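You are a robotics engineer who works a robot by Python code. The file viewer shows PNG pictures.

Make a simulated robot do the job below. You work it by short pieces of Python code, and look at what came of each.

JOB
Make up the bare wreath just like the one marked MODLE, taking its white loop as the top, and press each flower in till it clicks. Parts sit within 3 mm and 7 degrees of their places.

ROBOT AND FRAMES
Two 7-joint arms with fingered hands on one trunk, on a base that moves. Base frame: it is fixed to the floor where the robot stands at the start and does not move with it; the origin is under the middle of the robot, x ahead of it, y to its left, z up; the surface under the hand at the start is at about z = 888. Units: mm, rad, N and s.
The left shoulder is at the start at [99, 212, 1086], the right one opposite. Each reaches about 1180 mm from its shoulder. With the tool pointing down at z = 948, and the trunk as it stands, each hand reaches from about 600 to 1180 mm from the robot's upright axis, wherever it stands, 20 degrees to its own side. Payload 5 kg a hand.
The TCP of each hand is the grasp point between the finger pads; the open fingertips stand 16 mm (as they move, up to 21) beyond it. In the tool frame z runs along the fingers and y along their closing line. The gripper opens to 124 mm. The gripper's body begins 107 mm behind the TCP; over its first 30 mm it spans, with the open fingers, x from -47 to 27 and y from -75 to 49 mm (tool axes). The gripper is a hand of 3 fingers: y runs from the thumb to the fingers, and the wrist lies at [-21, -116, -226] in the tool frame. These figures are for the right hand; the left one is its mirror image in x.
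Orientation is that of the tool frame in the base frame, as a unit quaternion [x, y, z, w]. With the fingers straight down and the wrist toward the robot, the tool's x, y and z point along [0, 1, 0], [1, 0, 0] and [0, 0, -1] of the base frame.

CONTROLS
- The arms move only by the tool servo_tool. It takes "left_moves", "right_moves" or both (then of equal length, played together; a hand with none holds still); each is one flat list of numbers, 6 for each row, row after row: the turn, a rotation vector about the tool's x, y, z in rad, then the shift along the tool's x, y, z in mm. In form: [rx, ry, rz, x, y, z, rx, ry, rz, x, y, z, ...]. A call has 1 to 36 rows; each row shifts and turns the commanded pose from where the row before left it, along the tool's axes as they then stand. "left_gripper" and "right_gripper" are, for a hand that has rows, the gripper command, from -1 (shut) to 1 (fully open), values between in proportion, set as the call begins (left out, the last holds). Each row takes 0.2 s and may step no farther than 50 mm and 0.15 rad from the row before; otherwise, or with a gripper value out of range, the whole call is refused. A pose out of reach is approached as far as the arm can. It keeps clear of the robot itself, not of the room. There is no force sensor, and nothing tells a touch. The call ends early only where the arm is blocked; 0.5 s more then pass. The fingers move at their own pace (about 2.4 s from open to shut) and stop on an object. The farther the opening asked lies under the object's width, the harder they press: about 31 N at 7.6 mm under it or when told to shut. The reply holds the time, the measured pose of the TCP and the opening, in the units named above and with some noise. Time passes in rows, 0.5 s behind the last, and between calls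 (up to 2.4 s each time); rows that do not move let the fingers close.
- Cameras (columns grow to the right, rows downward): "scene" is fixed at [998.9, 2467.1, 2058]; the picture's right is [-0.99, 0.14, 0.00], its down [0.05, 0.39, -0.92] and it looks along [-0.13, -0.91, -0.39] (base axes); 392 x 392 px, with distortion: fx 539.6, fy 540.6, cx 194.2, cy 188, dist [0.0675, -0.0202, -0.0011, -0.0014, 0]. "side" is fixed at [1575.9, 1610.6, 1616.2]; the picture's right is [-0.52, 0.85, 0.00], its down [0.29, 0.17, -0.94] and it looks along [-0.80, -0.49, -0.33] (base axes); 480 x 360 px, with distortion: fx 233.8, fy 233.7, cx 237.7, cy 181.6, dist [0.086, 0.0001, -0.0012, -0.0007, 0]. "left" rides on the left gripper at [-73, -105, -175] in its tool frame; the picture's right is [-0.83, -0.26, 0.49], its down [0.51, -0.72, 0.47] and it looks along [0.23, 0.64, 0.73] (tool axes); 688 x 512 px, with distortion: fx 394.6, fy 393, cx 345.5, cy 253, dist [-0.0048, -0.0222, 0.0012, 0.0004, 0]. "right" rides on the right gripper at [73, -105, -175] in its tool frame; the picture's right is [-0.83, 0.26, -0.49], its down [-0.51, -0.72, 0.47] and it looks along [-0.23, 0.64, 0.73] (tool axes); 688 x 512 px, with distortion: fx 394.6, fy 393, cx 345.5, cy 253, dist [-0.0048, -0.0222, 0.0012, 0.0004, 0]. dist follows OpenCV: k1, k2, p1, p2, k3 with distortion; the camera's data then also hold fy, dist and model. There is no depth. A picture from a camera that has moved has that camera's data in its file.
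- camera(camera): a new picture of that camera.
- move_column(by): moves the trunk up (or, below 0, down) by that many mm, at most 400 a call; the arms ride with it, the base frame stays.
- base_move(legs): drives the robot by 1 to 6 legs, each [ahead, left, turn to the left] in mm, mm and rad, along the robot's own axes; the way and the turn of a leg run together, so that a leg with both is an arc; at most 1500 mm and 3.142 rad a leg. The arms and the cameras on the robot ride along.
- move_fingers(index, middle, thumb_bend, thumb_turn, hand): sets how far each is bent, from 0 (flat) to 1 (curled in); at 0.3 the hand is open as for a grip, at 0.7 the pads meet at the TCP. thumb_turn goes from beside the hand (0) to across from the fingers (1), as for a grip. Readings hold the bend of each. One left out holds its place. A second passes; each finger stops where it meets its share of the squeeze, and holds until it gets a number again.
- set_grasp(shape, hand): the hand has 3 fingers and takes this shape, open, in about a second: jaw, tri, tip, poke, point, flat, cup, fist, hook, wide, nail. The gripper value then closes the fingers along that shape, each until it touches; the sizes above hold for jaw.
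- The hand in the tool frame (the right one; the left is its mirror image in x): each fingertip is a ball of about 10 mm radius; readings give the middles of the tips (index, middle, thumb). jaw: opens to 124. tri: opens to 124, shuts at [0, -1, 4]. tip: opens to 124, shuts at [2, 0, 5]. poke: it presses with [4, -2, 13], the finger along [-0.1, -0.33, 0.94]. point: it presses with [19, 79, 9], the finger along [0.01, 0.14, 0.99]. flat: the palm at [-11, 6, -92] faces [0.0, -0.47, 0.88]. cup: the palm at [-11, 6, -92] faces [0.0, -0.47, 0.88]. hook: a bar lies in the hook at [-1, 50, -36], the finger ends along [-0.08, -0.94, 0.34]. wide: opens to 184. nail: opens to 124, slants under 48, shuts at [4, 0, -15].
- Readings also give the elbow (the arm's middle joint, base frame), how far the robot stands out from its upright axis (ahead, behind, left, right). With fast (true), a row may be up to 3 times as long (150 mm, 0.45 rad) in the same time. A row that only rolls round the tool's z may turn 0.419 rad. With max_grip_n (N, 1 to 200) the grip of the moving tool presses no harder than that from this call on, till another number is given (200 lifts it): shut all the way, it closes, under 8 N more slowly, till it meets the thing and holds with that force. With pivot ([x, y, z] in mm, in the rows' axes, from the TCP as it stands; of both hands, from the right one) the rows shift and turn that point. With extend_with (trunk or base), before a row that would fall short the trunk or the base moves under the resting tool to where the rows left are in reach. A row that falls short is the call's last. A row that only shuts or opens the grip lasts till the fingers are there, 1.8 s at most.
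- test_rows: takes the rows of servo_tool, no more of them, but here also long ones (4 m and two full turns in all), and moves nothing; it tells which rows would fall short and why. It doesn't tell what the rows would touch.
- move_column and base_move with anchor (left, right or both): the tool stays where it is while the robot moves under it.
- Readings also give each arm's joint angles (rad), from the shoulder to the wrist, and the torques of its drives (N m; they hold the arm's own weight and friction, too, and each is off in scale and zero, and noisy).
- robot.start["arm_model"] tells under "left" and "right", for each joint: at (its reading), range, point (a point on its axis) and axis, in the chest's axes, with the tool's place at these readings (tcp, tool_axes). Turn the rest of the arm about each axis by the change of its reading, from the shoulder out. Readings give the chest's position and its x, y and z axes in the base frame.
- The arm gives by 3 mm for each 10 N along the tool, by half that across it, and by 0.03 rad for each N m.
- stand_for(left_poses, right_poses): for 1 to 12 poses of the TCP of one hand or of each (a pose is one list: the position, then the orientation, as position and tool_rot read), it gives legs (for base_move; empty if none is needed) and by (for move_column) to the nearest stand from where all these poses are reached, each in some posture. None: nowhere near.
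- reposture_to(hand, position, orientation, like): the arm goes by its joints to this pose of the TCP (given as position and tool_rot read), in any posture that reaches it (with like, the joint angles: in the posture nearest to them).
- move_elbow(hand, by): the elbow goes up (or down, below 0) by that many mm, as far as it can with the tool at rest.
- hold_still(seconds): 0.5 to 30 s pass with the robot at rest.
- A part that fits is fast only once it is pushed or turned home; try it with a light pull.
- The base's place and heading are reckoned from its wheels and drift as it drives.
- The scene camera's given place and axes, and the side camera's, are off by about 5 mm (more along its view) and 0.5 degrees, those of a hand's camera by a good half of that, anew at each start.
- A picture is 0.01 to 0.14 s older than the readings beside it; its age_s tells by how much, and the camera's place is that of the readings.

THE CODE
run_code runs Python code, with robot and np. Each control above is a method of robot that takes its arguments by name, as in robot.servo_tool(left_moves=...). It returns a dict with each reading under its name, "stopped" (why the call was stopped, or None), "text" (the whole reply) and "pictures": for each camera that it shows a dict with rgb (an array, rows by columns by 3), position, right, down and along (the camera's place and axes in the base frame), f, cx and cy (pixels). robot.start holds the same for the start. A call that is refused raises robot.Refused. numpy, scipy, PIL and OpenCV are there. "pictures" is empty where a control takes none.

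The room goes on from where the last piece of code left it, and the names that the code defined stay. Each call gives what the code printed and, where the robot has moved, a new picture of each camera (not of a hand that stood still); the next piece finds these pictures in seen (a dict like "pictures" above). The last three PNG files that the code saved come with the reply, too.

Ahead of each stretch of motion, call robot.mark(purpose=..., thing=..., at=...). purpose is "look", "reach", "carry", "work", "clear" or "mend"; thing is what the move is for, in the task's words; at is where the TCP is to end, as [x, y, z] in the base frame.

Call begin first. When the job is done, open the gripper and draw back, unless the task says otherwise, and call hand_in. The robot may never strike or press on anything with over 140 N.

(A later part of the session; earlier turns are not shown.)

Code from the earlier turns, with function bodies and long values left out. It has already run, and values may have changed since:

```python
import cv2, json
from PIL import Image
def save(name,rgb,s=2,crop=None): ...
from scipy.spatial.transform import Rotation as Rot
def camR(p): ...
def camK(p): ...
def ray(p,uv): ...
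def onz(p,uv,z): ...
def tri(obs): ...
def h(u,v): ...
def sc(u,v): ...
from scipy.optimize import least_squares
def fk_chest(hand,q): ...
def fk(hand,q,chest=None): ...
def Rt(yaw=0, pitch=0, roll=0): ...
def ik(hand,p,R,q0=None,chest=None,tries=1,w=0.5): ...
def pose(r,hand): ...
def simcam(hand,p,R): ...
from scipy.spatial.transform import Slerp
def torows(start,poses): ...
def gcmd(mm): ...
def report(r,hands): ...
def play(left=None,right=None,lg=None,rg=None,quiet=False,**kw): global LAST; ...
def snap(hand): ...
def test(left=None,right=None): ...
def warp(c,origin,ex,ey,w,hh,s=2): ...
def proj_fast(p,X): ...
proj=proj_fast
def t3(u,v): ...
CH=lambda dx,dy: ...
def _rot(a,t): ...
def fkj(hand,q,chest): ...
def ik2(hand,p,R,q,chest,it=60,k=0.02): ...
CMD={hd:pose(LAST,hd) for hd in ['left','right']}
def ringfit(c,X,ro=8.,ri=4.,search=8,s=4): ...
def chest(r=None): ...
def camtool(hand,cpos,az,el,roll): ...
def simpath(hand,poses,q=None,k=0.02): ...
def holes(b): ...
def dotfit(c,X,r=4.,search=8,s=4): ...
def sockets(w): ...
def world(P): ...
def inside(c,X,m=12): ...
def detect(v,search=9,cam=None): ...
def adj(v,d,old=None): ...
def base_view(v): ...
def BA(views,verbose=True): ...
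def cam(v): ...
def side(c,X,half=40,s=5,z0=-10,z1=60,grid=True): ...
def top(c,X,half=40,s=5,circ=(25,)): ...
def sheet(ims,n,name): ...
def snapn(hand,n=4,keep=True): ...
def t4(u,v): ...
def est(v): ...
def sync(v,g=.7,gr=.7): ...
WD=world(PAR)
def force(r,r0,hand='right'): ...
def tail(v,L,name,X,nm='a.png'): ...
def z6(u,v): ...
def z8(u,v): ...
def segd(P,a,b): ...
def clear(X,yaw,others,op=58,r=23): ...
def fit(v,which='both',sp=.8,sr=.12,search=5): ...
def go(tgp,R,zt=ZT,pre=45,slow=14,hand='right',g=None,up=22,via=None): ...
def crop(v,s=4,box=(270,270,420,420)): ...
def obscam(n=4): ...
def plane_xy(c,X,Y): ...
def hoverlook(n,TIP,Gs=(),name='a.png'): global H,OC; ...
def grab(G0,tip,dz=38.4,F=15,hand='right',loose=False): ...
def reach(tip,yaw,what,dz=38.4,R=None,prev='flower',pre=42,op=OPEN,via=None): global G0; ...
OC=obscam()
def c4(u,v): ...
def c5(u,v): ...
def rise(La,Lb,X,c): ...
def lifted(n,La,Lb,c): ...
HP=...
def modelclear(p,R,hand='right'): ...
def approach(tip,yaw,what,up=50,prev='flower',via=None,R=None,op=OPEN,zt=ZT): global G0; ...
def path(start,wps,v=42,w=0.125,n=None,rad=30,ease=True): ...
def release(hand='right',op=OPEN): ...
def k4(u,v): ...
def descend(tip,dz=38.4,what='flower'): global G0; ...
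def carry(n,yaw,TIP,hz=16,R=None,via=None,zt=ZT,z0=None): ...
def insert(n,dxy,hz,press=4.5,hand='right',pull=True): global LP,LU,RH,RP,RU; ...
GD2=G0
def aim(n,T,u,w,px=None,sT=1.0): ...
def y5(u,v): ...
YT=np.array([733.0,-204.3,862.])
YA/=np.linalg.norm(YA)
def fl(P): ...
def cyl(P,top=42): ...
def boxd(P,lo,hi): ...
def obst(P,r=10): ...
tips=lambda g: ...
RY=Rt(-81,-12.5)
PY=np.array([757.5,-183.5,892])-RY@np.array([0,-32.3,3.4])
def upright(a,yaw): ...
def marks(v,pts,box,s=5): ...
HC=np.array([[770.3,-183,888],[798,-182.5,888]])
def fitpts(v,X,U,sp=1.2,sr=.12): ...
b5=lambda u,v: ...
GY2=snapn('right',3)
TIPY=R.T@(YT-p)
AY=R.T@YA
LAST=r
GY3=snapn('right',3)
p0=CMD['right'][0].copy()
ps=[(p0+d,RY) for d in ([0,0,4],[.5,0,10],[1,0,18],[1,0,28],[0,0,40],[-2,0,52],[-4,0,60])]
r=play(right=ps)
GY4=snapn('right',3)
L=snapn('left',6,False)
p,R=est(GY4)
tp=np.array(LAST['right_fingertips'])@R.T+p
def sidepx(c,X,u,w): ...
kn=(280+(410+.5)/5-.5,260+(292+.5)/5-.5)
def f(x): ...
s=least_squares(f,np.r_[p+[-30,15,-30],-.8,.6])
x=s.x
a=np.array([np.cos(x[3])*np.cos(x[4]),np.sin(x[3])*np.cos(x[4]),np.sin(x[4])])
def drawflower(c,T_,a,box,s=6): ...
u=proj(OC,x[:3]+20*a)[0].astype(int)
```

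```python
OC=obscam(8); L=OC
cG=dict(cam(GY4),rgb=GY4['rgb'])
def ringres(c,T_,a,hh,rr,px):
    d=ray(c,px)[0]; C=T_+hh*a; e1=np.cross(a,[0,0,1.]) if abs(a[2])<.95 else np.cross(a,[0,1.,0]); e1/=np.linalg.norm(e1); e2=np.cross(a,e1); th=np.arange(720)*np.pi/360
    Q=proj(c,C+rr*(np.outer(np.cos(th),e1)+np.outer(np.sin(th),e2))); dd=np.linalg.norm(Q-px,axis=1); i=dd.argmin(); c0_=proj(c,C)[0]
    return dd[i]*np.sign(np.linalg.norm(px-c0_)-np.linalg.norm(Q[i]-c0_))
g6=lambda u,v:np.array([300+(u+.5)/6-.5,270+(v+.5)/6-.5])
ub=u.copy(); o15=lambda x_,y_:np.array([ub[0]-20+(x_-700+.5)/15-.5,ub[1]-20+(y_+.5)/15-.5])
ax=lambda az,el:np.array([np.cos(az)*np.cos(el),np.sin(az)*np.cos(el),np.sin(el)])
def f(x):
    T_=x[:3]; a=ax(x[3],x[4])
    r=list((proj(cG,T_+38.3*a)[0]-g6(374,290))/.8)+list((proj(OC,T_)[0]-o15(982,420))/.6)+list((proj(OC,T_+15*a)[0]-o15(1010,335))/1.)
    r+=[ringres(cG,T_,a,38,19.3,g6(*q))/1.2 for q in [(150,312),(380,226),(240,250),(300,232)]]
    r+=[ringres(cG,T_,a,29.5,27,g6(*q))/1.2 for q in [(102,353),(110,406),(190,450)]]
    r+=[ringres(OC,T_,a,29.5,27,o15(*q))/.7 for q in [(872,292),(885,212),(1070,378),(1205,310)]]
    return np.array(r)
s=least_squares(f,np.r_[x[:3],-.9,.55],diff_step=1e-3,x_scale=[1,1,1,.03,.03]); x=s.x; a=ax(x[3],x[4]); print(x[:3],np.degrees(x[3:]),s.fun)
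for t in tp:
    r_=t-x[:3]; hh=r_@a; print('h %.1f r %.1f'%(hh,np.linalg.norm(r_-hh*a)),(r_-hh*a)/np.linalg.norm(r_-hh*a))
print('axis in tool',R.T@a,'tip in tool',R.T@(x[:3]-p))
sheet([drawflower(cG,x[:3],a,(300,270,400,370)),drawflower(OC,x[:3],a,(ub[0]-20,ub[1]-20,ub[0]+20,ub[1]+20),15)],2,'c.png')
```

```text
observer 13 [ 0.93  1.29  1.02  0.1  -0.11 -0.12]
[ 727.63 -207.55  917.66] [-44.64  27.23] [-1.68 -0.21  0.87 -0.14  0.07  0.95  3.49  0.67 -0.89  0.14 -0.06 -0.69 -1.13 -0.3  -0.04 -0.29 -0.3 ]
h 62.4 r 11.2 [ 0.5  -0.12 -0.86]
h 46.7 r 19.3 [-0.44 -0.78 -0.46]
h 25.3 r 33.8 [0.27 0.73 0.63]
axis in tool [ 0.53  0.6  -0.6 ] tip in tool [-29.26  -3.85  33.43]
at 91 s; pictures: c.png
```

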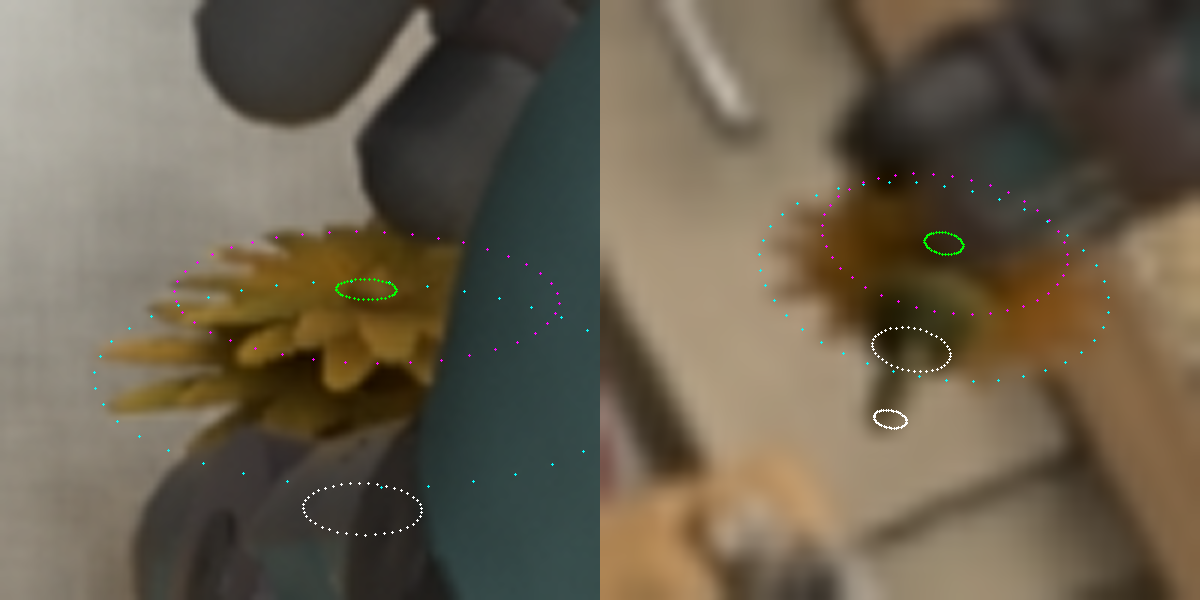

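```python
AY=R.T@a; TIPY=R.T@(x[:3]-p)
def seated_low(Rh,ph):
    pts=np.vstack([HP[2:],[[-37,-75,-107],[-37,49,-107]]])@Rh.T+ph; return pts[np.argsort(pts[:,2])[:3]].round()
for n in ('I240','O75'):
  for yw in (-60,-45,-30,-15,0,20,40):
    Rh=upright(AY,yw); ph=WD[n]+[0,0,-15]-Rh@TIPY
    o=simpath('right',path(CMD['right'],[(np.array([690,0,1010.]),Slerp([0,1],Rot.from_matrix([RY,Rh]))(.3).as_matrix()),(ph+[0,0,70],Rh),(ph,Rh)])); e,q,el=o[-1]
    print(n,yw,round(max(z[0] for z in o),1),q,el.round(),'wrist',(ph+Rh@[-21,-116,-226]).round(),'turn',round(np.degrees(Rot.from_matrix(Rh@RY.T).magnitude())),seated_low(Rh,ph)[0])
```

```text
I240 -60 75.7 [ 2.23 -0.4  -2.16  1.44 -2.31  2.01 -0.17] [ 509.  252. 1224.] wrist [423. 659. 970.] turn 69 [603. 606. 871.]
I240 -45 0.4 [ 2.26 -0.4  -2.16  1.65 -2.52  1.97 -0.21] [ 509.  252. 1235.] wrist [405. 592. 970.] turn 76 [593. 587. 871.]
I240 -30 0.0 [ 2.31 -0.3  -2.21  1.82 -2.71  1.8  -0.22] [ 525.  208. 1259.] wrist [406. 522. 970.] turn 85 [589. 566. 871.]
I240 -15 8.0 [ 2.42 -0.25 -2.32  1.93 -2.86  1.59 -0.13] [ 524.  183. 1305.] wrist [425. 455. 970.] turn 95 [590. 545. 871.]
I240 0 64.2 [ 2.61 -0.35 -2.54  1.99 -2.86  1.38  0.18] [ 485.  219. 1376.] wrist [461. 395. 970.] turn 106 [597. 525. 871.]
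I240 20 45.6 [ 0.98  0.12 -0.83  1.94 -2.84  0.67 -2.42] [311.   5. 769.] wrist [530. 334. 970.] turn 122 [614. 502. 871.]
I240 40 0.0 [ 1.57  0.41 -1.39  1.78 -2.36  0.19 -2.28] [ 474. -120.  962.] wrist [616. 299. 970.] turn 138 [637. 486. 871.]
O75 -60 0.0 [ 2.41 -0.15 -2.37  1.82 -2.35  1.88  0.01] [ 537.  135. 1305.] wrist [515. 424. 970.] turn 69 [695. 371. 871.]
O75 -45 0.0 [ 2.41 -0.03 -2.4   1.97 -2.65  1.79 -0.05] [ 545.   74. 1308.] wrist [498. 357. 970.] turn 76 [686. 352. 871.]
O75 -30 13.7 [ 2.5   0.01 -2.54  2.07 -2.86  1.61  0.03] [ 535.   54. 1345.] wrist [499. 287. 970.] turn 85 [682. 331. 871.]
O75 -15 121.2 [ 2.57  0.04 -2.57  2.12 -2.86  1.44  0.13] [ 524.   37. 1374.] wrist [518. 220. 970.] turn 95 [683. 310. 871.]
O75 0 78.9 [ 0.82  0.24 -0.47  2.06 -2.86  0.73 -2.46] [242. -63. 748.] wrist [554. 160. 970.] turn 106 [690. 289. 871.]
O75 20 0.0 [ 1.31  0.72 -1.05  1.92 -2.48  0.27 -2.22] [ 361. -257.  933.] wrist [623.  98. 970.] turn 122 [706. 266. 871.]
O75 40 0.0 [ 2.12  0.7  -2.06  1.69 -2.27 -0.43 -2.02] [ 469. -246. 1176.] wrist [709.  64. 970.] turn 138 [730. 251. 871.]
at 91 s; pictures: none, as the robot has not moved
```

```python
RH_=upright(AY,-36); PH=WD['I240']+[0,0,22]-RH_@TIPY
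Rmid=Slerp([0,1],Rot.from_matrix([RY,RH_]))(.55).as_matrix(); mid=(np.array([660,300,1005.]),Rmid)
ps=path(CMD['right'],[(np.array([715,-170,995.]),RY),mid],v=40,w=.08,rad=45)
tx=test(right=ps+path(mid,[(PH+[0,0,30],RH_),(PH,RH_)])); print(len(ps),tx,min(modelclear(*z) for z in ps))
assert tx.startswith('every')
robot.mark(purpose='carry',thing='yellow flower to its socket',at=PH.tolist())
r=play(right=ps); print(r['right_fingertips'],r['right_bend'],r['right_elbow'])
GY5=snapn('right',3); print(list(fit(GY5,'wreath')),GY5.get('d')); OC=obscam(5); OC5=OC
p,R=est(GY5); T_=p+R@TIPY; a=R@AY; ub=proj(OC,T_+20*a)[0].astype(int)
sheet([drawflower(dict(cam(GY5),rgb=GY5['rgb']),T_,a,(300,270,400,370)),drawflower(OC,T_,a,(ub[0]-30,ub[1]-30,ub[0]+30,ub[1]+30),10)],2,'c.png')
```

```text
16 every row is in reach
right fingertips at the last pose, as now bent (base frame): [[680.0, 565.0, 978.0], [683.0, 547.0, 962.0], [643.0, 580.0, 941.0]] 52.29824731205737
right pos [ 659.2  300.8 1006.6] err [-0.8  0.8  1.6] roterr [0.11 0.08 0.05] gap 38.8 q [2.52, 0.25, -2.0, 2.16, -2.09, 1.74, -0.21]
t 94.6 stopped None
[[9.1, 37.7, 4.8], [-15.1, 39.2, 11.0], [-3.1, -15.8, 2.5]] [0.52, 0.48, 0.67, 1.0] [518.7, -48.0, 1369.1]
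['O45', 'O75', 'I60', 'I90'] [ 0.61  0.27 -0.13  0.02 -0.01 -0.08]
observer 13 [ 0.47  1.6   0.8   0.09 -0.08 -0.11]
at 95 s; pictures: scene, right, side, c.png
```

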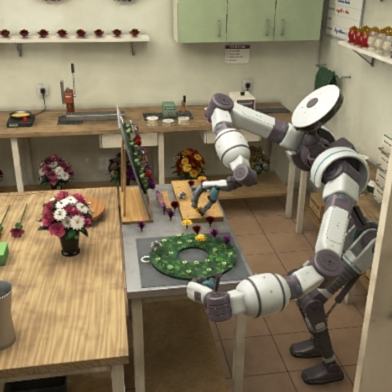

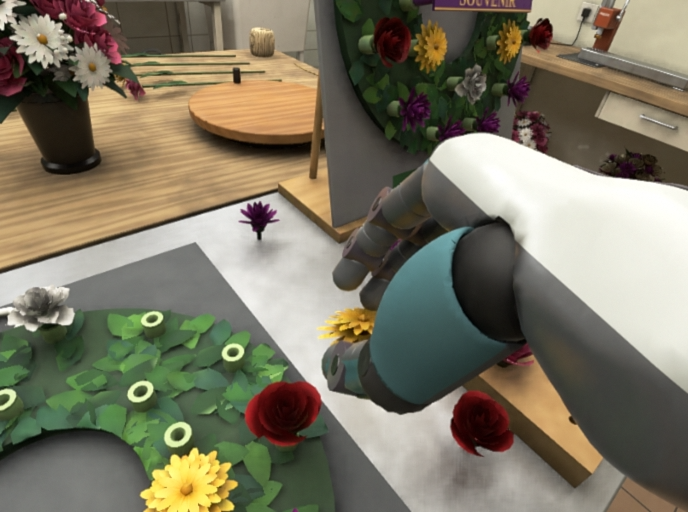

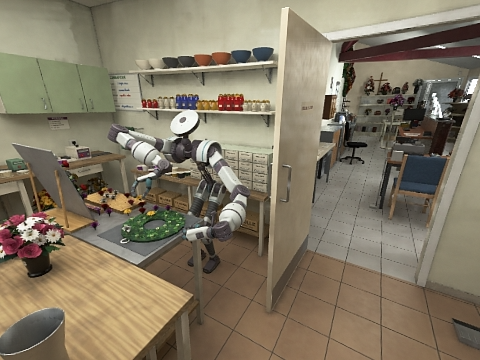

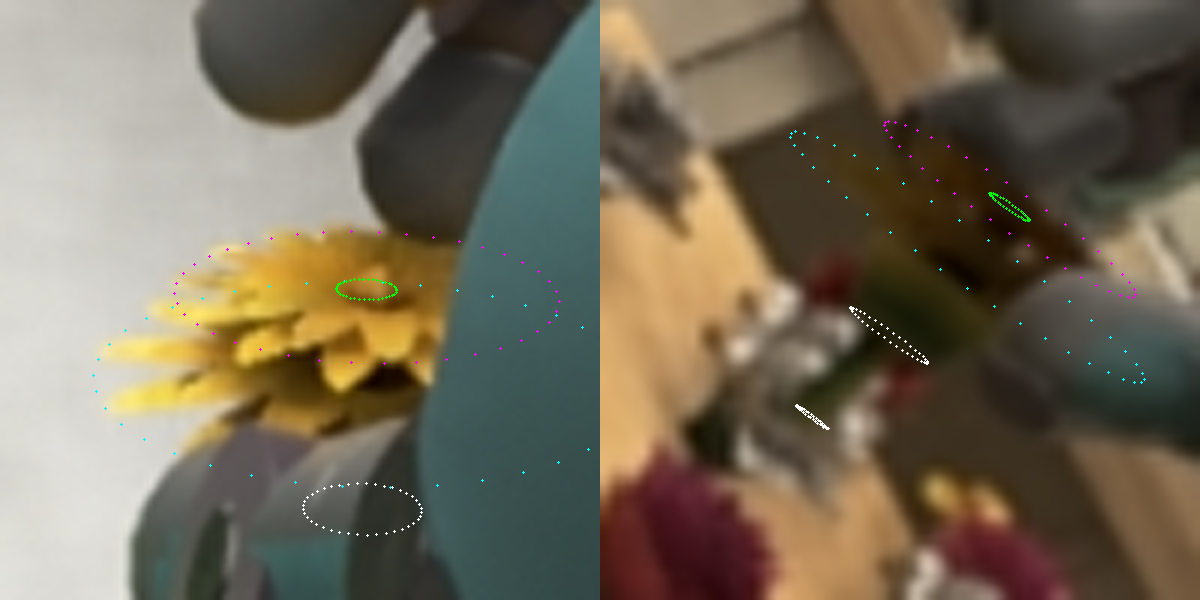

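```python
sync(GY5,1,.7)
ps=path(CMD['right'],[(PH+[0,-10,38],RH_),(PH,RH_)],v=38,w=.09,rad=30)
r=play(right=ps); print(r['right_fingertips'],r['right_bend'],r['right_elbow'])
H=snapn('right',3); print(list(fit(H,'wreath',sp=1.2,sr=.15)),H.get('d')); OC=obscam(6)
p,R=est(H); T_=p+R@TIPY; a=R@AY; print(T_-WD['I240'],a,plane_xy(OC,WD['I240'],T_))
b=side(OC,WD['I240'],half=40,s=10,z0=-8,z1=82)
sheet([drawflower(dict(cam(H),rgb=H['rgb']),T_,a,(290,280,400,430)),b],2,'c.png')
```

```text
right pos [652.2 574.3 952.1] err [0.88 0.05 0.49] roterr [ 0.02 -0.23 -0.18] gap 39.0 q [2.13, -0.22, -1.99, 1.78, -2.87, 1.97, -0.48]
t 97.0 stopped None
[[9.1, 37.7, 4.8], [-15.1, 39.2, 11.0], [-3.1, -15.8, 2.5]] [0.52, 0.48, 0.67, 1.0] [541.1, 171.3, 1191.1]
['O255', 'O285', 'O315', 'I180', 'I240', 'I300'] [ 1.54  0.57 -1.18 -0.09 -0.14 -0.1 ]
observer 12 [ 0.97  1.21  1.12  0.08 -0.12 -0.09]
[-0.52 -0.17 21.82] [-0. -0.  1.] [ 0.51 21.91]
at 97 s; pictures: scene, right, side, c.png
```

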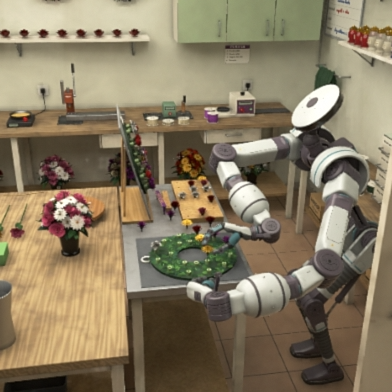

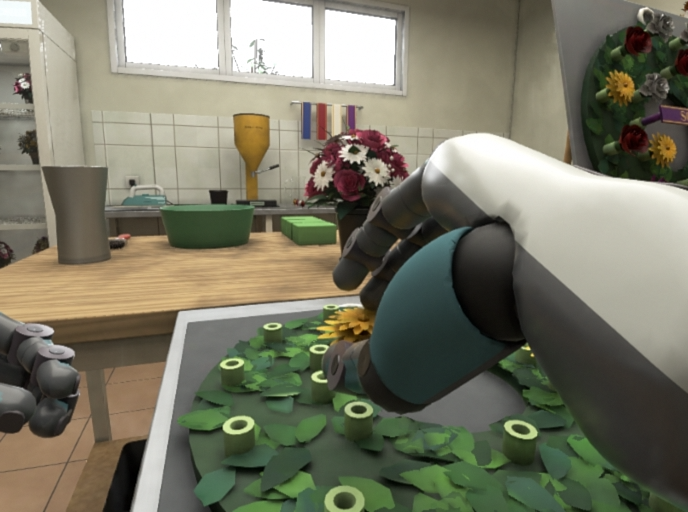

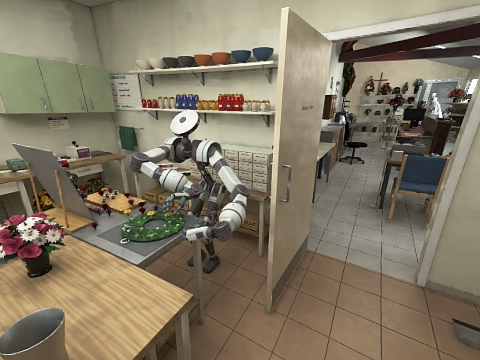

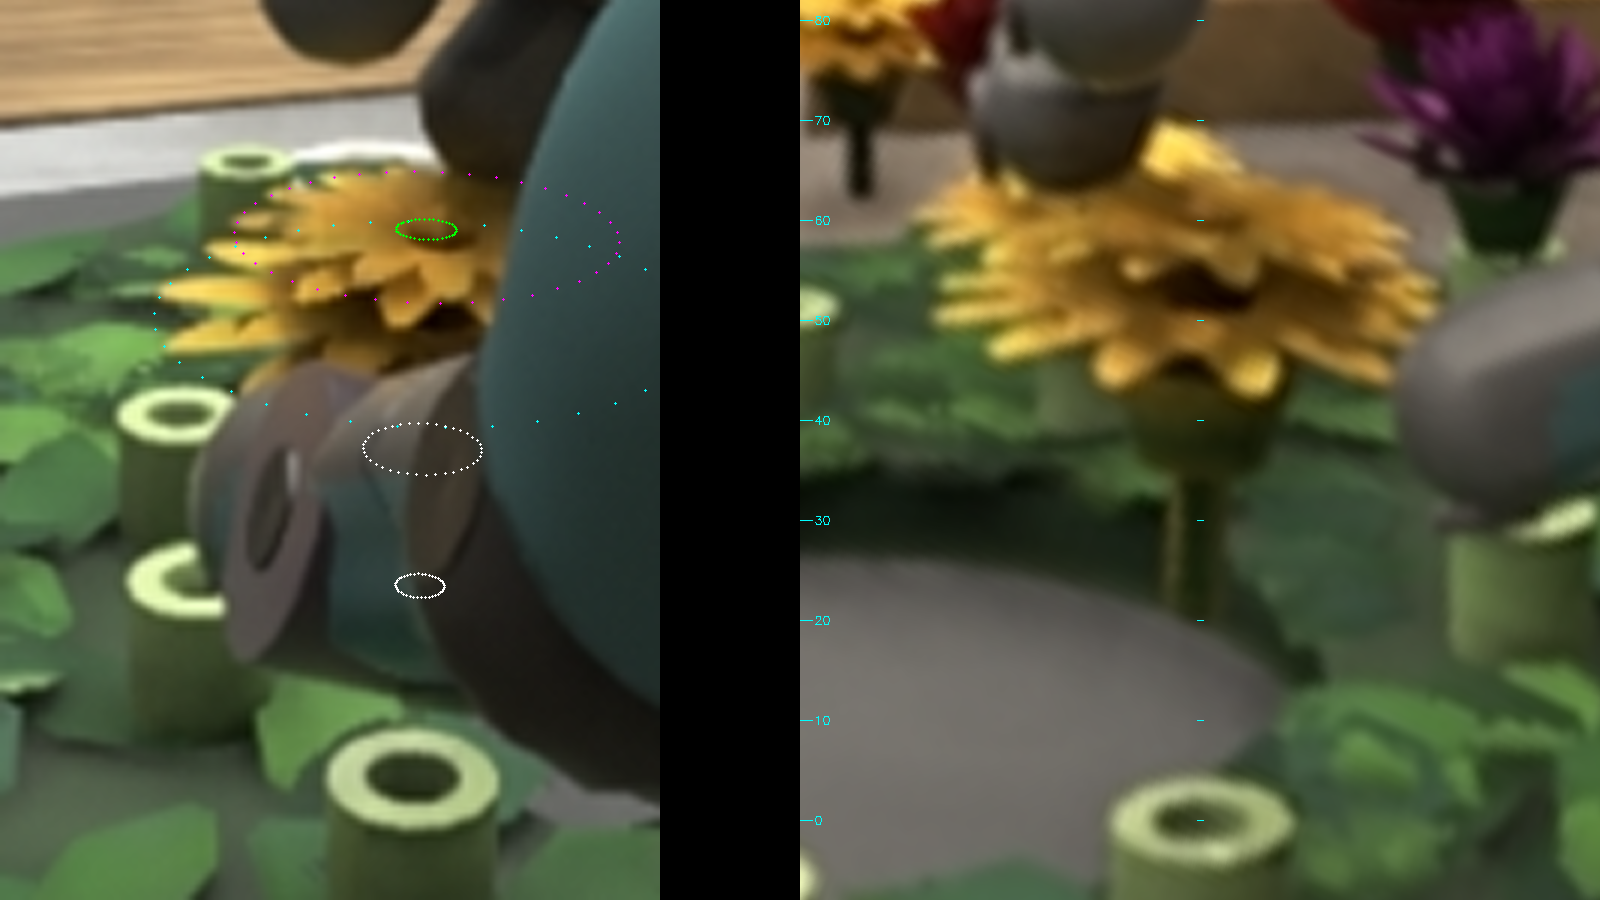

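```python
p5,R5_=est(GY5); T5=p5+R5_@TIPY
e=lambda im:np.clip((im/255.)**.6*255,0,255).astype(np.uint8)
sheet([e(side(OC5,T5,half=35,s=10,z0=-15,z1=55)),e(side(OC,WD['I240']+[0,0,20],half=35,s=10,z0=-15,z1=55))],2,'c.png')
```

```text
at 97 s; pictures: c.png
```

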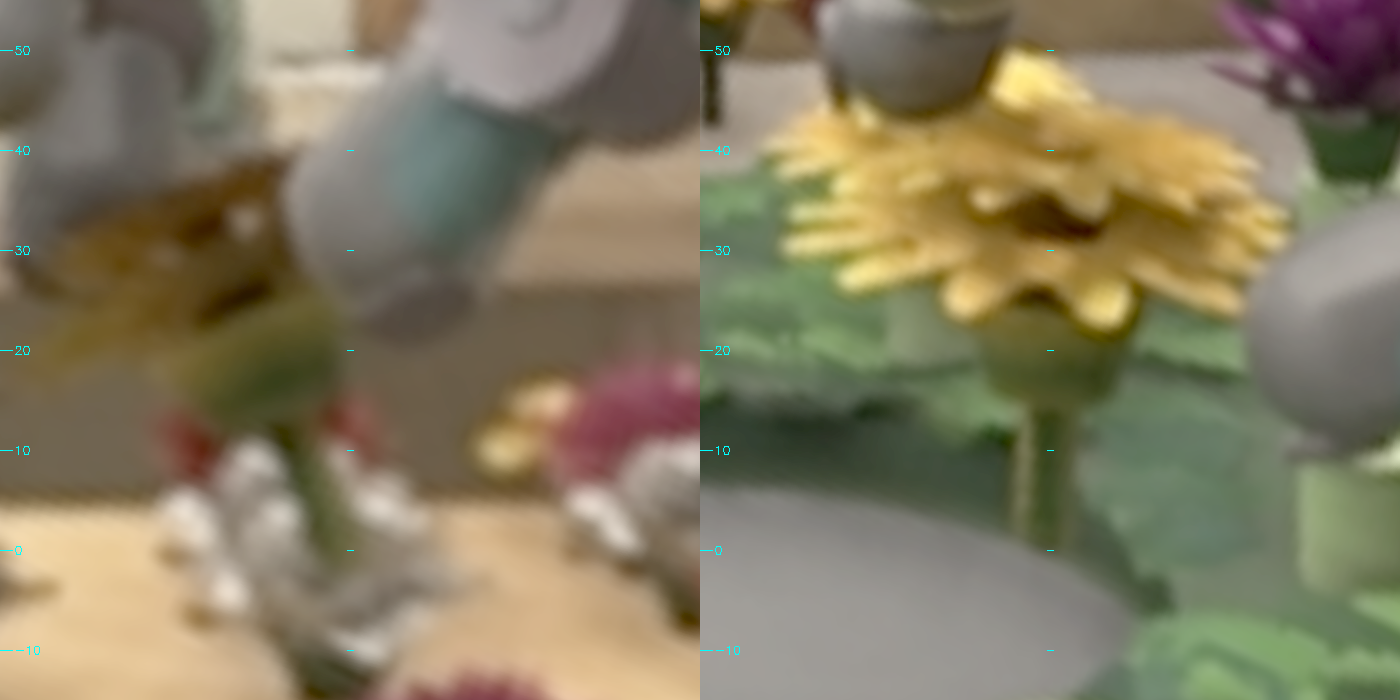

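```python
pH,RHv=est(H); cH=dict(cam(H),rgb=H['rgb']); X20=WD['I240']+[0,0,20]
s5=lambda x_,y_:sidepx(OC5,T5,x_/10-35,55-y_/10); sH=lambda x_,y_:sidepx(OC,X20,(x_-700)/10-35,55-y_/10)
def f(x):
    T_=x[:3]; a=np.array([x[3],x[4],1.]); a/=np.linalg.norm(a)
    tt=RHv.T@(T_-pH); at=RHv.T@a; Tm=p5+R5_@tt+x[5:8]; am=R5_@at
    r=list((proj(cH,T_+39.3*a)[0]-g6(374,290))/.8)
    r+=list((proj(OC,T_)[0]-sH(1043,549))/.35)+list((proj(OC,T_+15*a)[0]-sH(1053,392))/.5)+list((proj(OC,T_+39.5*a)[0]-sH(1068,135))/1.)
    r+=list((proj(OC5,Tm)[0]-s5(340,550))/.6)+list((proj(OC5,Tm+15*am)[0]-s5(278,415))/.5)+list((proj(OC5,Tm+25*am)[0]-s5(245,335))/.6)+list(x[5:8]/.8)
    r+=[ringres(cH,T_,a,29,26.5,g6(*q))/1.5 for q in [(102,353),(110,406),(190,450)]]
    r+=[ringres(cH,T_,a,38,19.3,g6(*q))/1.5 for q in [(150,312),(380,226),(240,250),(300,232)]]
    r+=[ringres(OC,T_,a,29,26.5,sH(*q))/.9 for q in [(782,243),(838,280),(960,322),(1108,328),(1245,312),(1290,240)]]
    return np.array(r)
s=least_squares(f,np.r_[X20,-.06,-.06,0,0,0]+1e-2,diff_step=None,x_scale=[1,1,1,.03,.03,1,1,1],loss='soft_l1',jac='3-point'); x=s.x
a=np.array([x[3],x[4],1.]); a/=np.linalg.norm(a); print(x[:3]-WD['I240'],np.degrees(x[3:5]),x[5:],s.fun); print(np.sqrt(np.diag(np.linalg.inv(s.jac.T@s.jac))))
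TIPY=RHv.T@(x[:3]-pH); AY=RHv.T@a
ub=proj(OC,x[:3]+20*a)[0].astype(int)
sheet([drawflower(cH,x[:3],a,(300,270,400,370)),drawflower(OC,x[:3],a,(ub[0]-42,ub[1]-42,ub[0]+42,ub[1]+42),7)],2,'c.png')
for t in LAST['right_fingertips']:
    r_=np.array(t)-TIPY; hh=r_@AY; print('h %.1f r %.1f'%(hh,np.linalg.norm(r_-hh*AY)))
```

```text
[ 0.74  1.52 20.97] [-2.93 -2.98] [-0.06 -0.08  0.72] [-0.54  0.1   0.82 -0.07 -0.47 -0.38 -1.37 -0.24 -1.02  0.14 -0.45  0.59  0.75 -0.61 -0.07 -0.1   0.9   0.18 -0.32 -1.79  3.26  1.13 -0.73  0.27  1.28 -0.34  1.08  0.52
 -0.03 -0.62]
[0.28 0.73 0.26 0.01 0.02 0.49 0.8  0.54]
h 62.5 r 13.6
h 47.7 r 19.5
h 26.6 r 33.6
at 97 s; pictures: c.png
```

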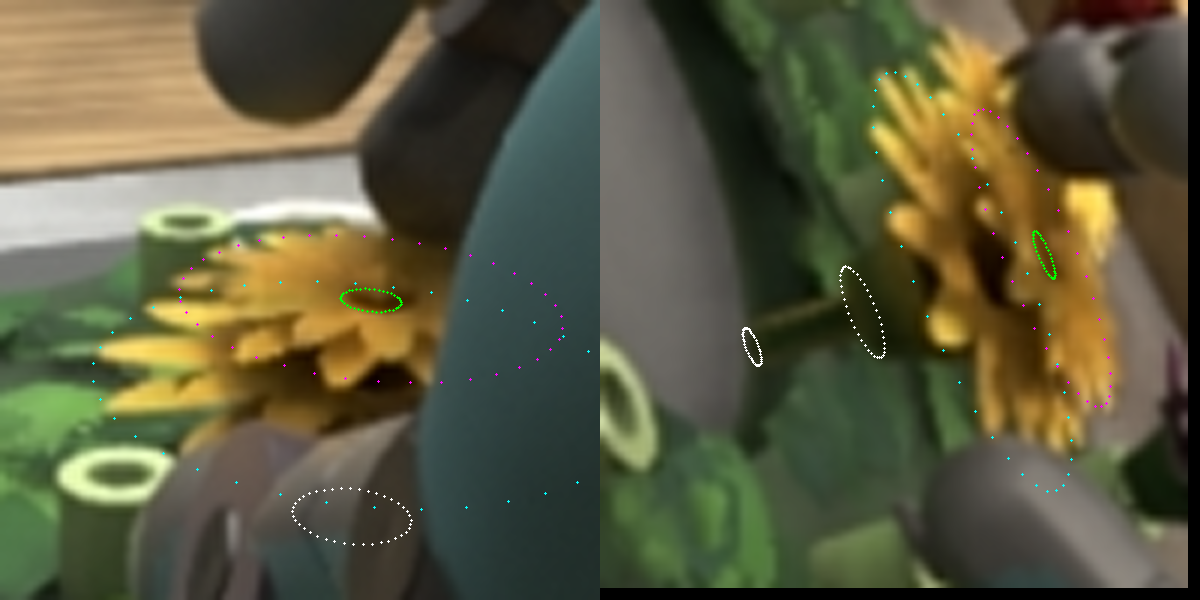

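```python
sync(H,1,1)
ax_=np.cross(a,[0,0,1.]); RH2=Rot.from_rotvec(ax_/np.linalg.norm(ax_)*np.arcsin(np.linalg.norm(ax_))).as_matrix()@CMD['right'][1]
PH2=WD['I240']+[0,0,2.5]-RH2@TIPY
ps=path(CMD['right'],[(PH2+[0,0,7],RH2),(PH2,RH2)],v=7,w=.04,rad=3)
tx=test(right=ps+[(PH2+[0,0,-22],RH2)]); print(len(ps),tx); assert tx.startswith('every')
robot.mark(purpose='work',thing='press yellow flower into its socket',at=(PH2+[0,0,-17.5]).tolist())
r=play(right=ps); print(r['right_fingertips'],r['right_elbow'])
H=snapn('right',3); print(list(fit(H,'wreath',sp=1.2,sr=.15)),H.get('d')); OC=obscam(6)
p,R=est(H); T_=p+R@TIPY; a=R@AY; print(T_-WD['I240'],a,plane_xy(OC,WD['I240'],T_))
sheet([drawflower(dict(cam(H),rgb=H['rgb']),T_,a,(290,280,400,410)),e(side(OC,WD['I240'],half=35,s=11,z0=-15,z1=55))],2,'c.png')
```

```text
5 every row is in reach
right fingertips at the last pose, as now bent (base frame): [[684.0, 568.0, 935.0], [686.0, 548.0, 920.0], [645.0, 580.0, 899.0]]
right pos [653.8 575.6 933.2] err [ 1.82  1.02 -0.05] roterr [ 0.41 -0.2  -0.19] gap 39.0 q [2.11, -0.21, -1.97, 1.76, -2.85, 1.95, -0.55]
t 98.2 stopped None
[[9.1, 37.7, 4.8], [-15.1, 39.2, 11.0], [-3.1, -15.8, 2.5]] [539.0, 170.4, 1173.6]
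['O225', 'O255', 'O285', 'I180'] [ 2.52  0.24 -1.52 -0.07 -0.25 -0.05]
observer 11 [ 1.07  1.03  1.05  0.07 -0.12 -0.1 ]
[-0.11  0.31  3.17] [-0.   -0.01  1.  ] [0.13 3.04]
at 98 s; pictures: scene, right, side, c.png
```

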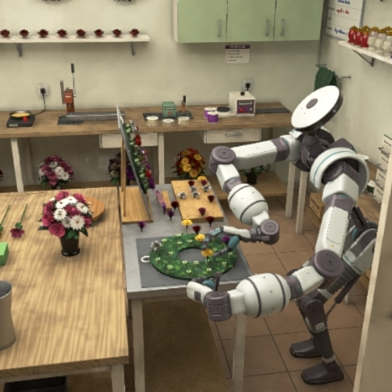

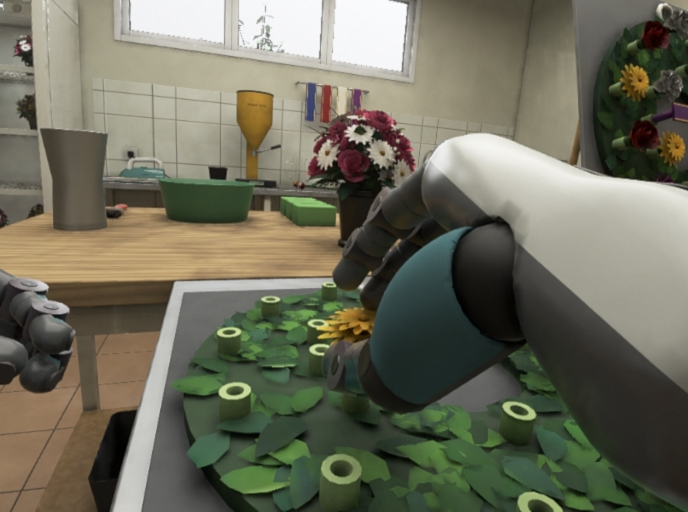

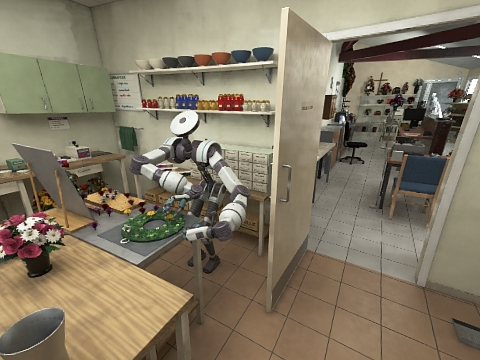

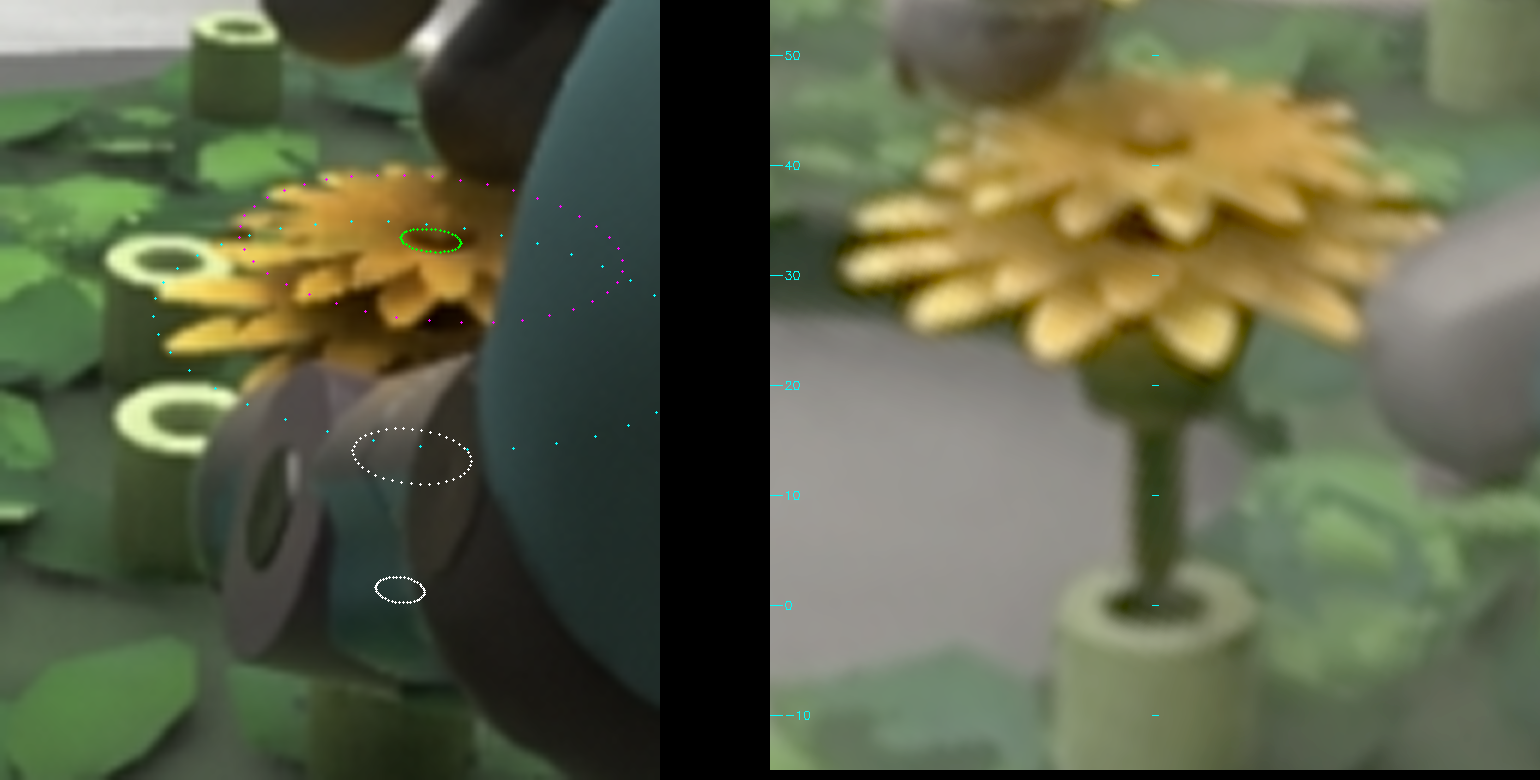

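```python
n='I240'; RH=LAST; p0,R=CMD['right']; p0=p0.copy(); m0=np.array(RH['right_position'])
zs=[-3,-7,-11,-15,-18,-20,-21.5]
RP=play(right=[(p0+[0,0.2,z],R) for z in zs]); print(np.array(RP['right_position'])-m0,force(RP,RH),RP['right_fingertips'],RP['right_bend'])
v=snap('right'); LP=snapn('left',4,False)
sheet([crop(v,6,(290,280,400,410)),e(side(dict(OC,rgb=LP['rgb']),WD[n],half=40,s=11,z0=-25,z1=45))],2,'c.png')
```

```text
right pos [650.5 577.8 916.4] err [-1.48  3.02  4.65] roterr [-0.27 -0.85 -0.09] gap 30.7 q [2.08, -0.23, -2.01, 1.74, -2.87, 1.95, -0.53]
t 100.0 stopped None
[ -3.3   2.2 -16.8] [ 2.51 -2.9  -7.56] [[9.1, 37.7, 4.8], [-13.2, 39.5, 11.2], [-3.9, -5.5, 0.6]] [0.52, 0.48, 0.72, 1.0]
at 100 s; pictures: scene, right, side, c.png
```

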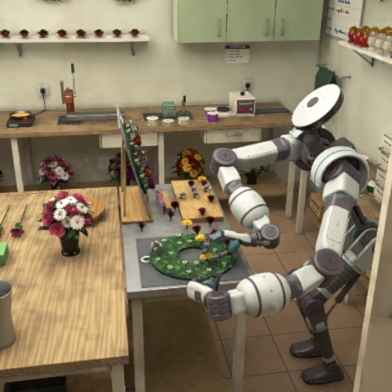

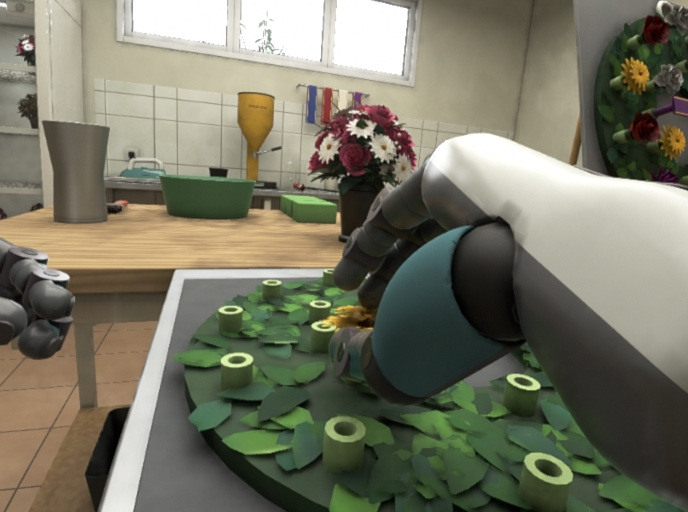

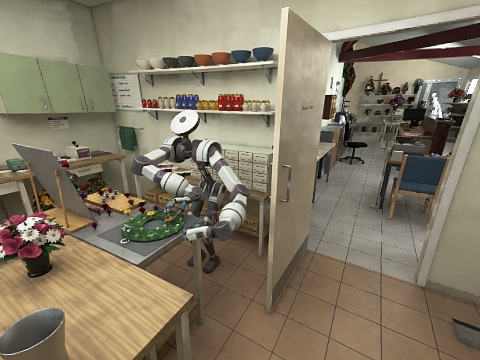

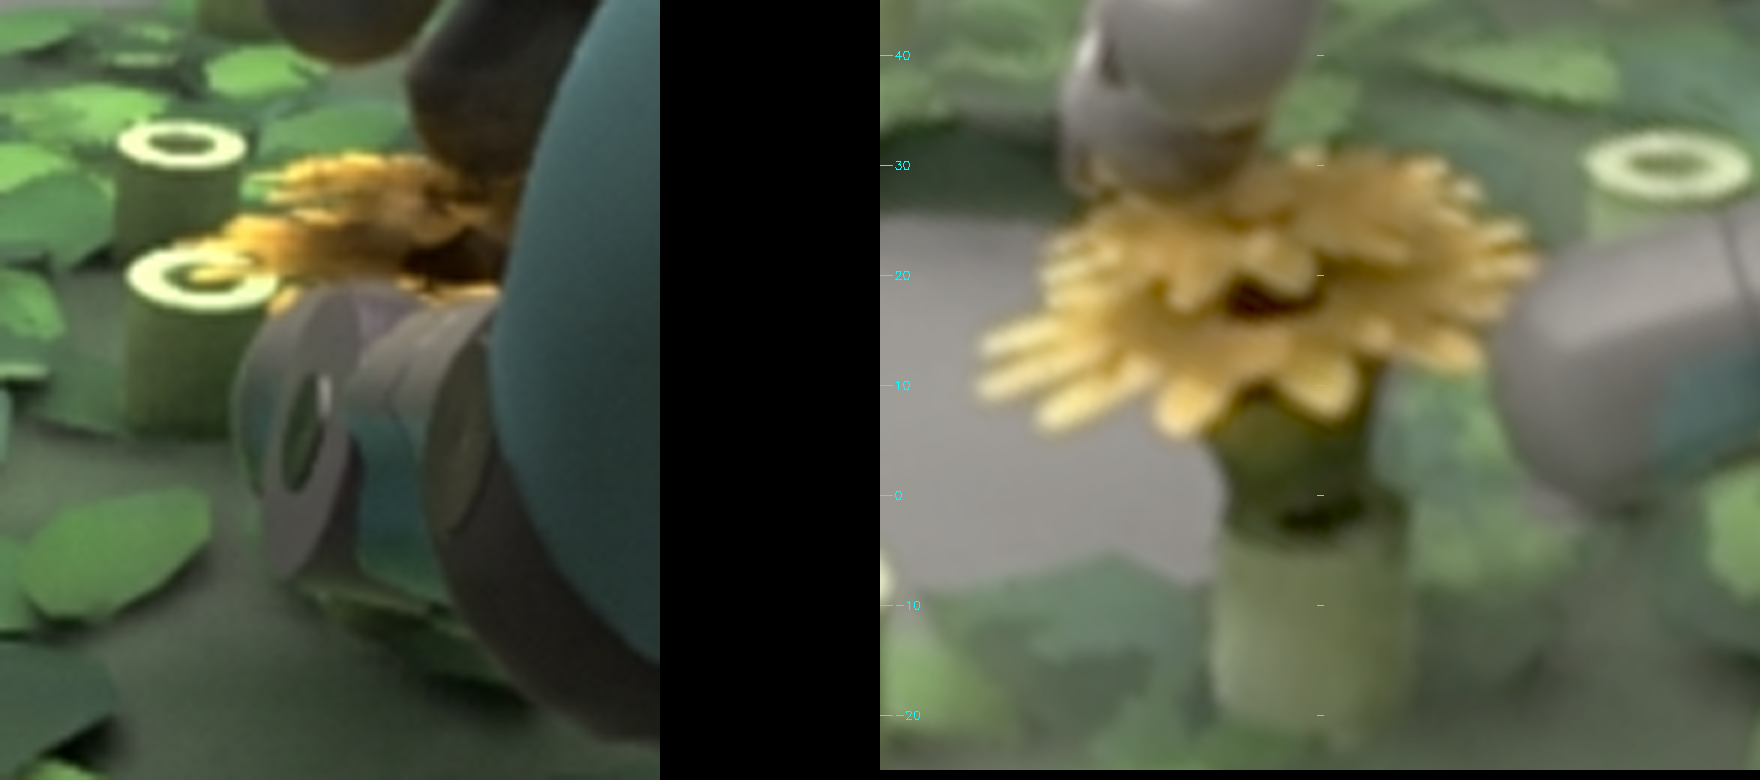

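```python
p0,R0_=CMD['right']; p0=p0.copy(); tipI=WD['I240']-[0,0,15]; Rg=Rt(-30); tg=tipI-Rg@[-2.6,-.2,38.4]+[0.8,0,.8]
a0=(p0+[0,0,4.5],R0_); a1=(p0+[-3,0,12],R0_)
Rm_=Slerp([0,1],Rot.from_matrix([R0_,Rg]))
ps=[a0,a0,a0,a1]+path(a1,[(p0+[0,0,42],Rm_(.2).as_matrix()),(tg+[0,0,42],Rg),(tg+[0,0,22],Rg),(tg,Rg)],v=15,w=.125,rad=12)
def cylI(P): r_=P-tipI; return np.hypot(max(27-r_[2],r_[2]-42,0),max(np.hypot(*r_[:2])-23,0))-10
print([round(min(cylI(p+R@t) for t in tips(68).values())) for p,R in ps],[round((p+R@tips(68)['thumb'])[2]) for p,R in ps])
tx=test(right=ps); print(len(ps),tx); assert tx.startswith('every')
robot.mark(purpose='mend',thing='yellow flower, tipped in its socket',at=tg.tolist())
r=play(right=ps,rg=gcmd(68)); print(r['right_fingertips'],r['right_elbow'])
G0=snapn('right',2); print(list(fit(G0,'wreath',sp=1.2,sr=.15)),G0.get('d')); OC=obscam(4); p,R=est(G0); print(R.T@(tipI-p))
sheet([marks(G0,[tipI+[0,0,39]],(280,280,400,440)),e(side(OC,WD[n],half=50,s=10,z0=-25,z1=55))],2,'c.png')
```

```text
[2, 2, 2, 10, 16, 27, 29, 29, 28, 28, 28, 27, 20, 13, 11, 11] [888, 888, 888, 895, 904, 918, 928, 934, 940, 944, 947, 949, 940, 926, 917, 912]
16 every row is in reach
right fingertips at the last pose, as now bent (base frame): [[712.0, 553.0, 911.0], [701.0, 533.0, 905.0], [667.0, 563.0, 915.0]]
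right pos [674.6 565.  915.2] err [ 1.94  2.29 -0.7 ] roterr [-0.1  -0.06  0.1 ] gap 67.4 q [2.06, -0.19, -1.62, 1.42, -2.17, 1.86, -1.08]
t 103.4 stopped None
[[9.1, 43.6, 5.5], [-15.1, 42.1, 4.8], [0.4, -45.5, 2.3]] [545.3, 163.1, 1166.2]
['O225', 'O255', 'O285', 'O315', 'O345', 'I0', 'I270', 'I300'] [ 2.45  1.43 -1.06  0.   -0.04 -0.24]
observer 10 [ 0.96  1.13  1.17  0.1  -0.13 -0.1 ]
[-2.7  -0.48 40.32]
at 103 s; pictures: scene, right, side, c.png
```

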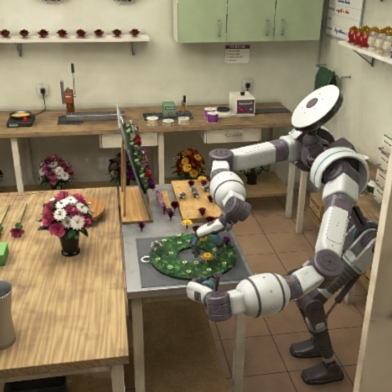

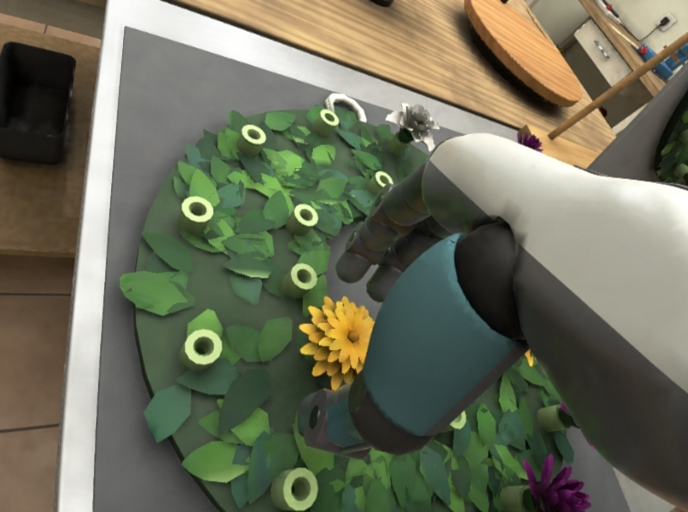

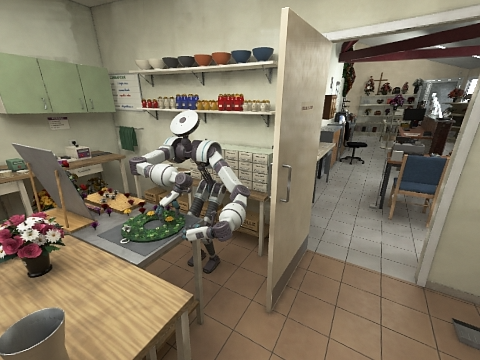

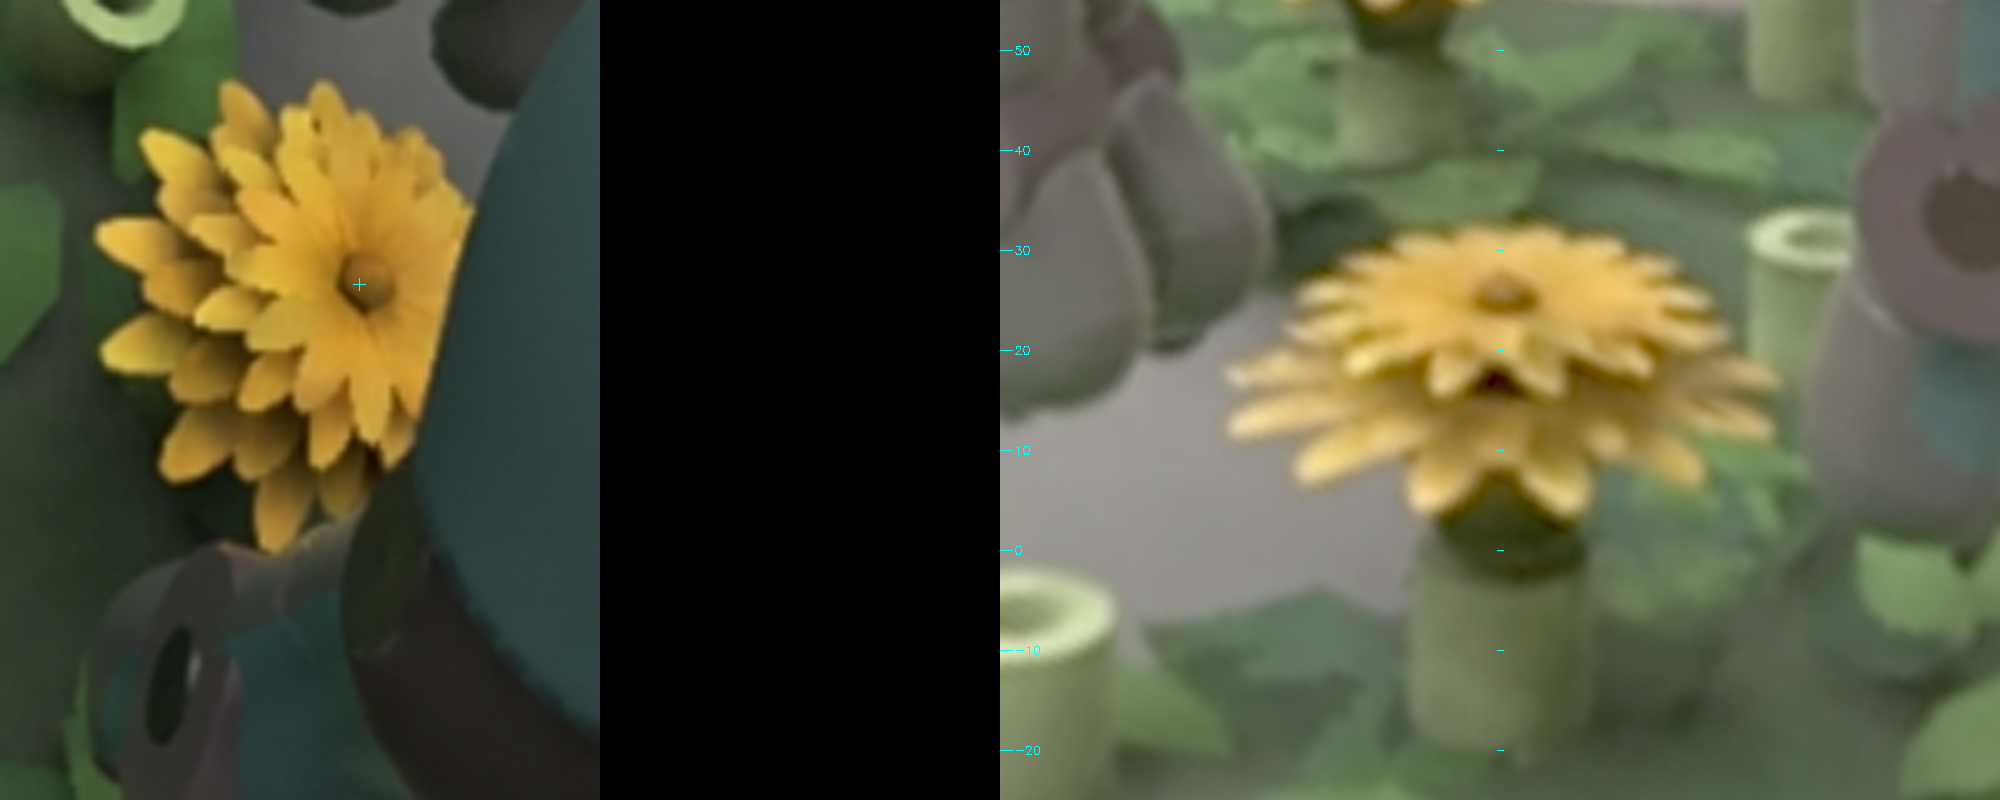

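```python
tip=onz(cam(G0),c5(367,284),tipI[2]+39.5)[0]-[0,0,39.5]; print(tip-tipI)
robot.mark(purpose='work',thing='press yellow flower into its socket',at=(CMD['right'][0]+[0,0,-3]).tolist())
TIP=grab(G0,tip)
def presspull(n,press=4.5,hand='right'):
    global LP,LU
    RH=LAST; p0,R=CMD[hand]; p0=p0.copy(); m0=np.array(RH[hand+'_position'])
    RP=play(**{hand:[(p0+[0,0,z],R) for z in (-press*.5,-press)]},quiet=True); print('press',np.array(RP[hand+'_position'])-m0,force(RP,RH,hand))
    LP=snapn('left',3,False)
    robot.mark(purpose='work',thing='light pull on the flower',at=(p0+[0,0,3]).tolist())
    RU=play(**{hand:[(p0+[0,0,z],R) for z in (-.5,3)]},quiet=True); print('pull',np.array(RU[hand+'_position'])-m0,force(RU,RH,hand))
    LU=snapn('left',3,False); lifted(n,LP,LU,OC)
    Image.fromarray(np.hstack([e(side(dict(OC,rgb=L_['rgb']),WD[n],half=30,s=7,z0=-25,z1=45)) for L_ in (LP,LU)])).save('b.png')
presspull('I240',5)
```

```text
[-0.23 -0.67  0.  ]
shift [-0.83  0.    1.92] closed: gap 45.0 [[9.1, 31.9, 4.5], [-16.4, 29.0, 5.4], [-0.6, -36.9, 3.8]] t 104.7
press [-0.1  1.4 -2.9] [ 2.49  2.42 -6.59]
pull [ 0.2  0.1 -0.8] [ 1.33 -0.06  3.74]
rise: flower 1.78 wreath [ nan 2.02 1.84  nan 1.73] background [-0.03  0.79   nan  0.93  0.18]
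at 106 s; pictures: scene, right, side, b.png
```

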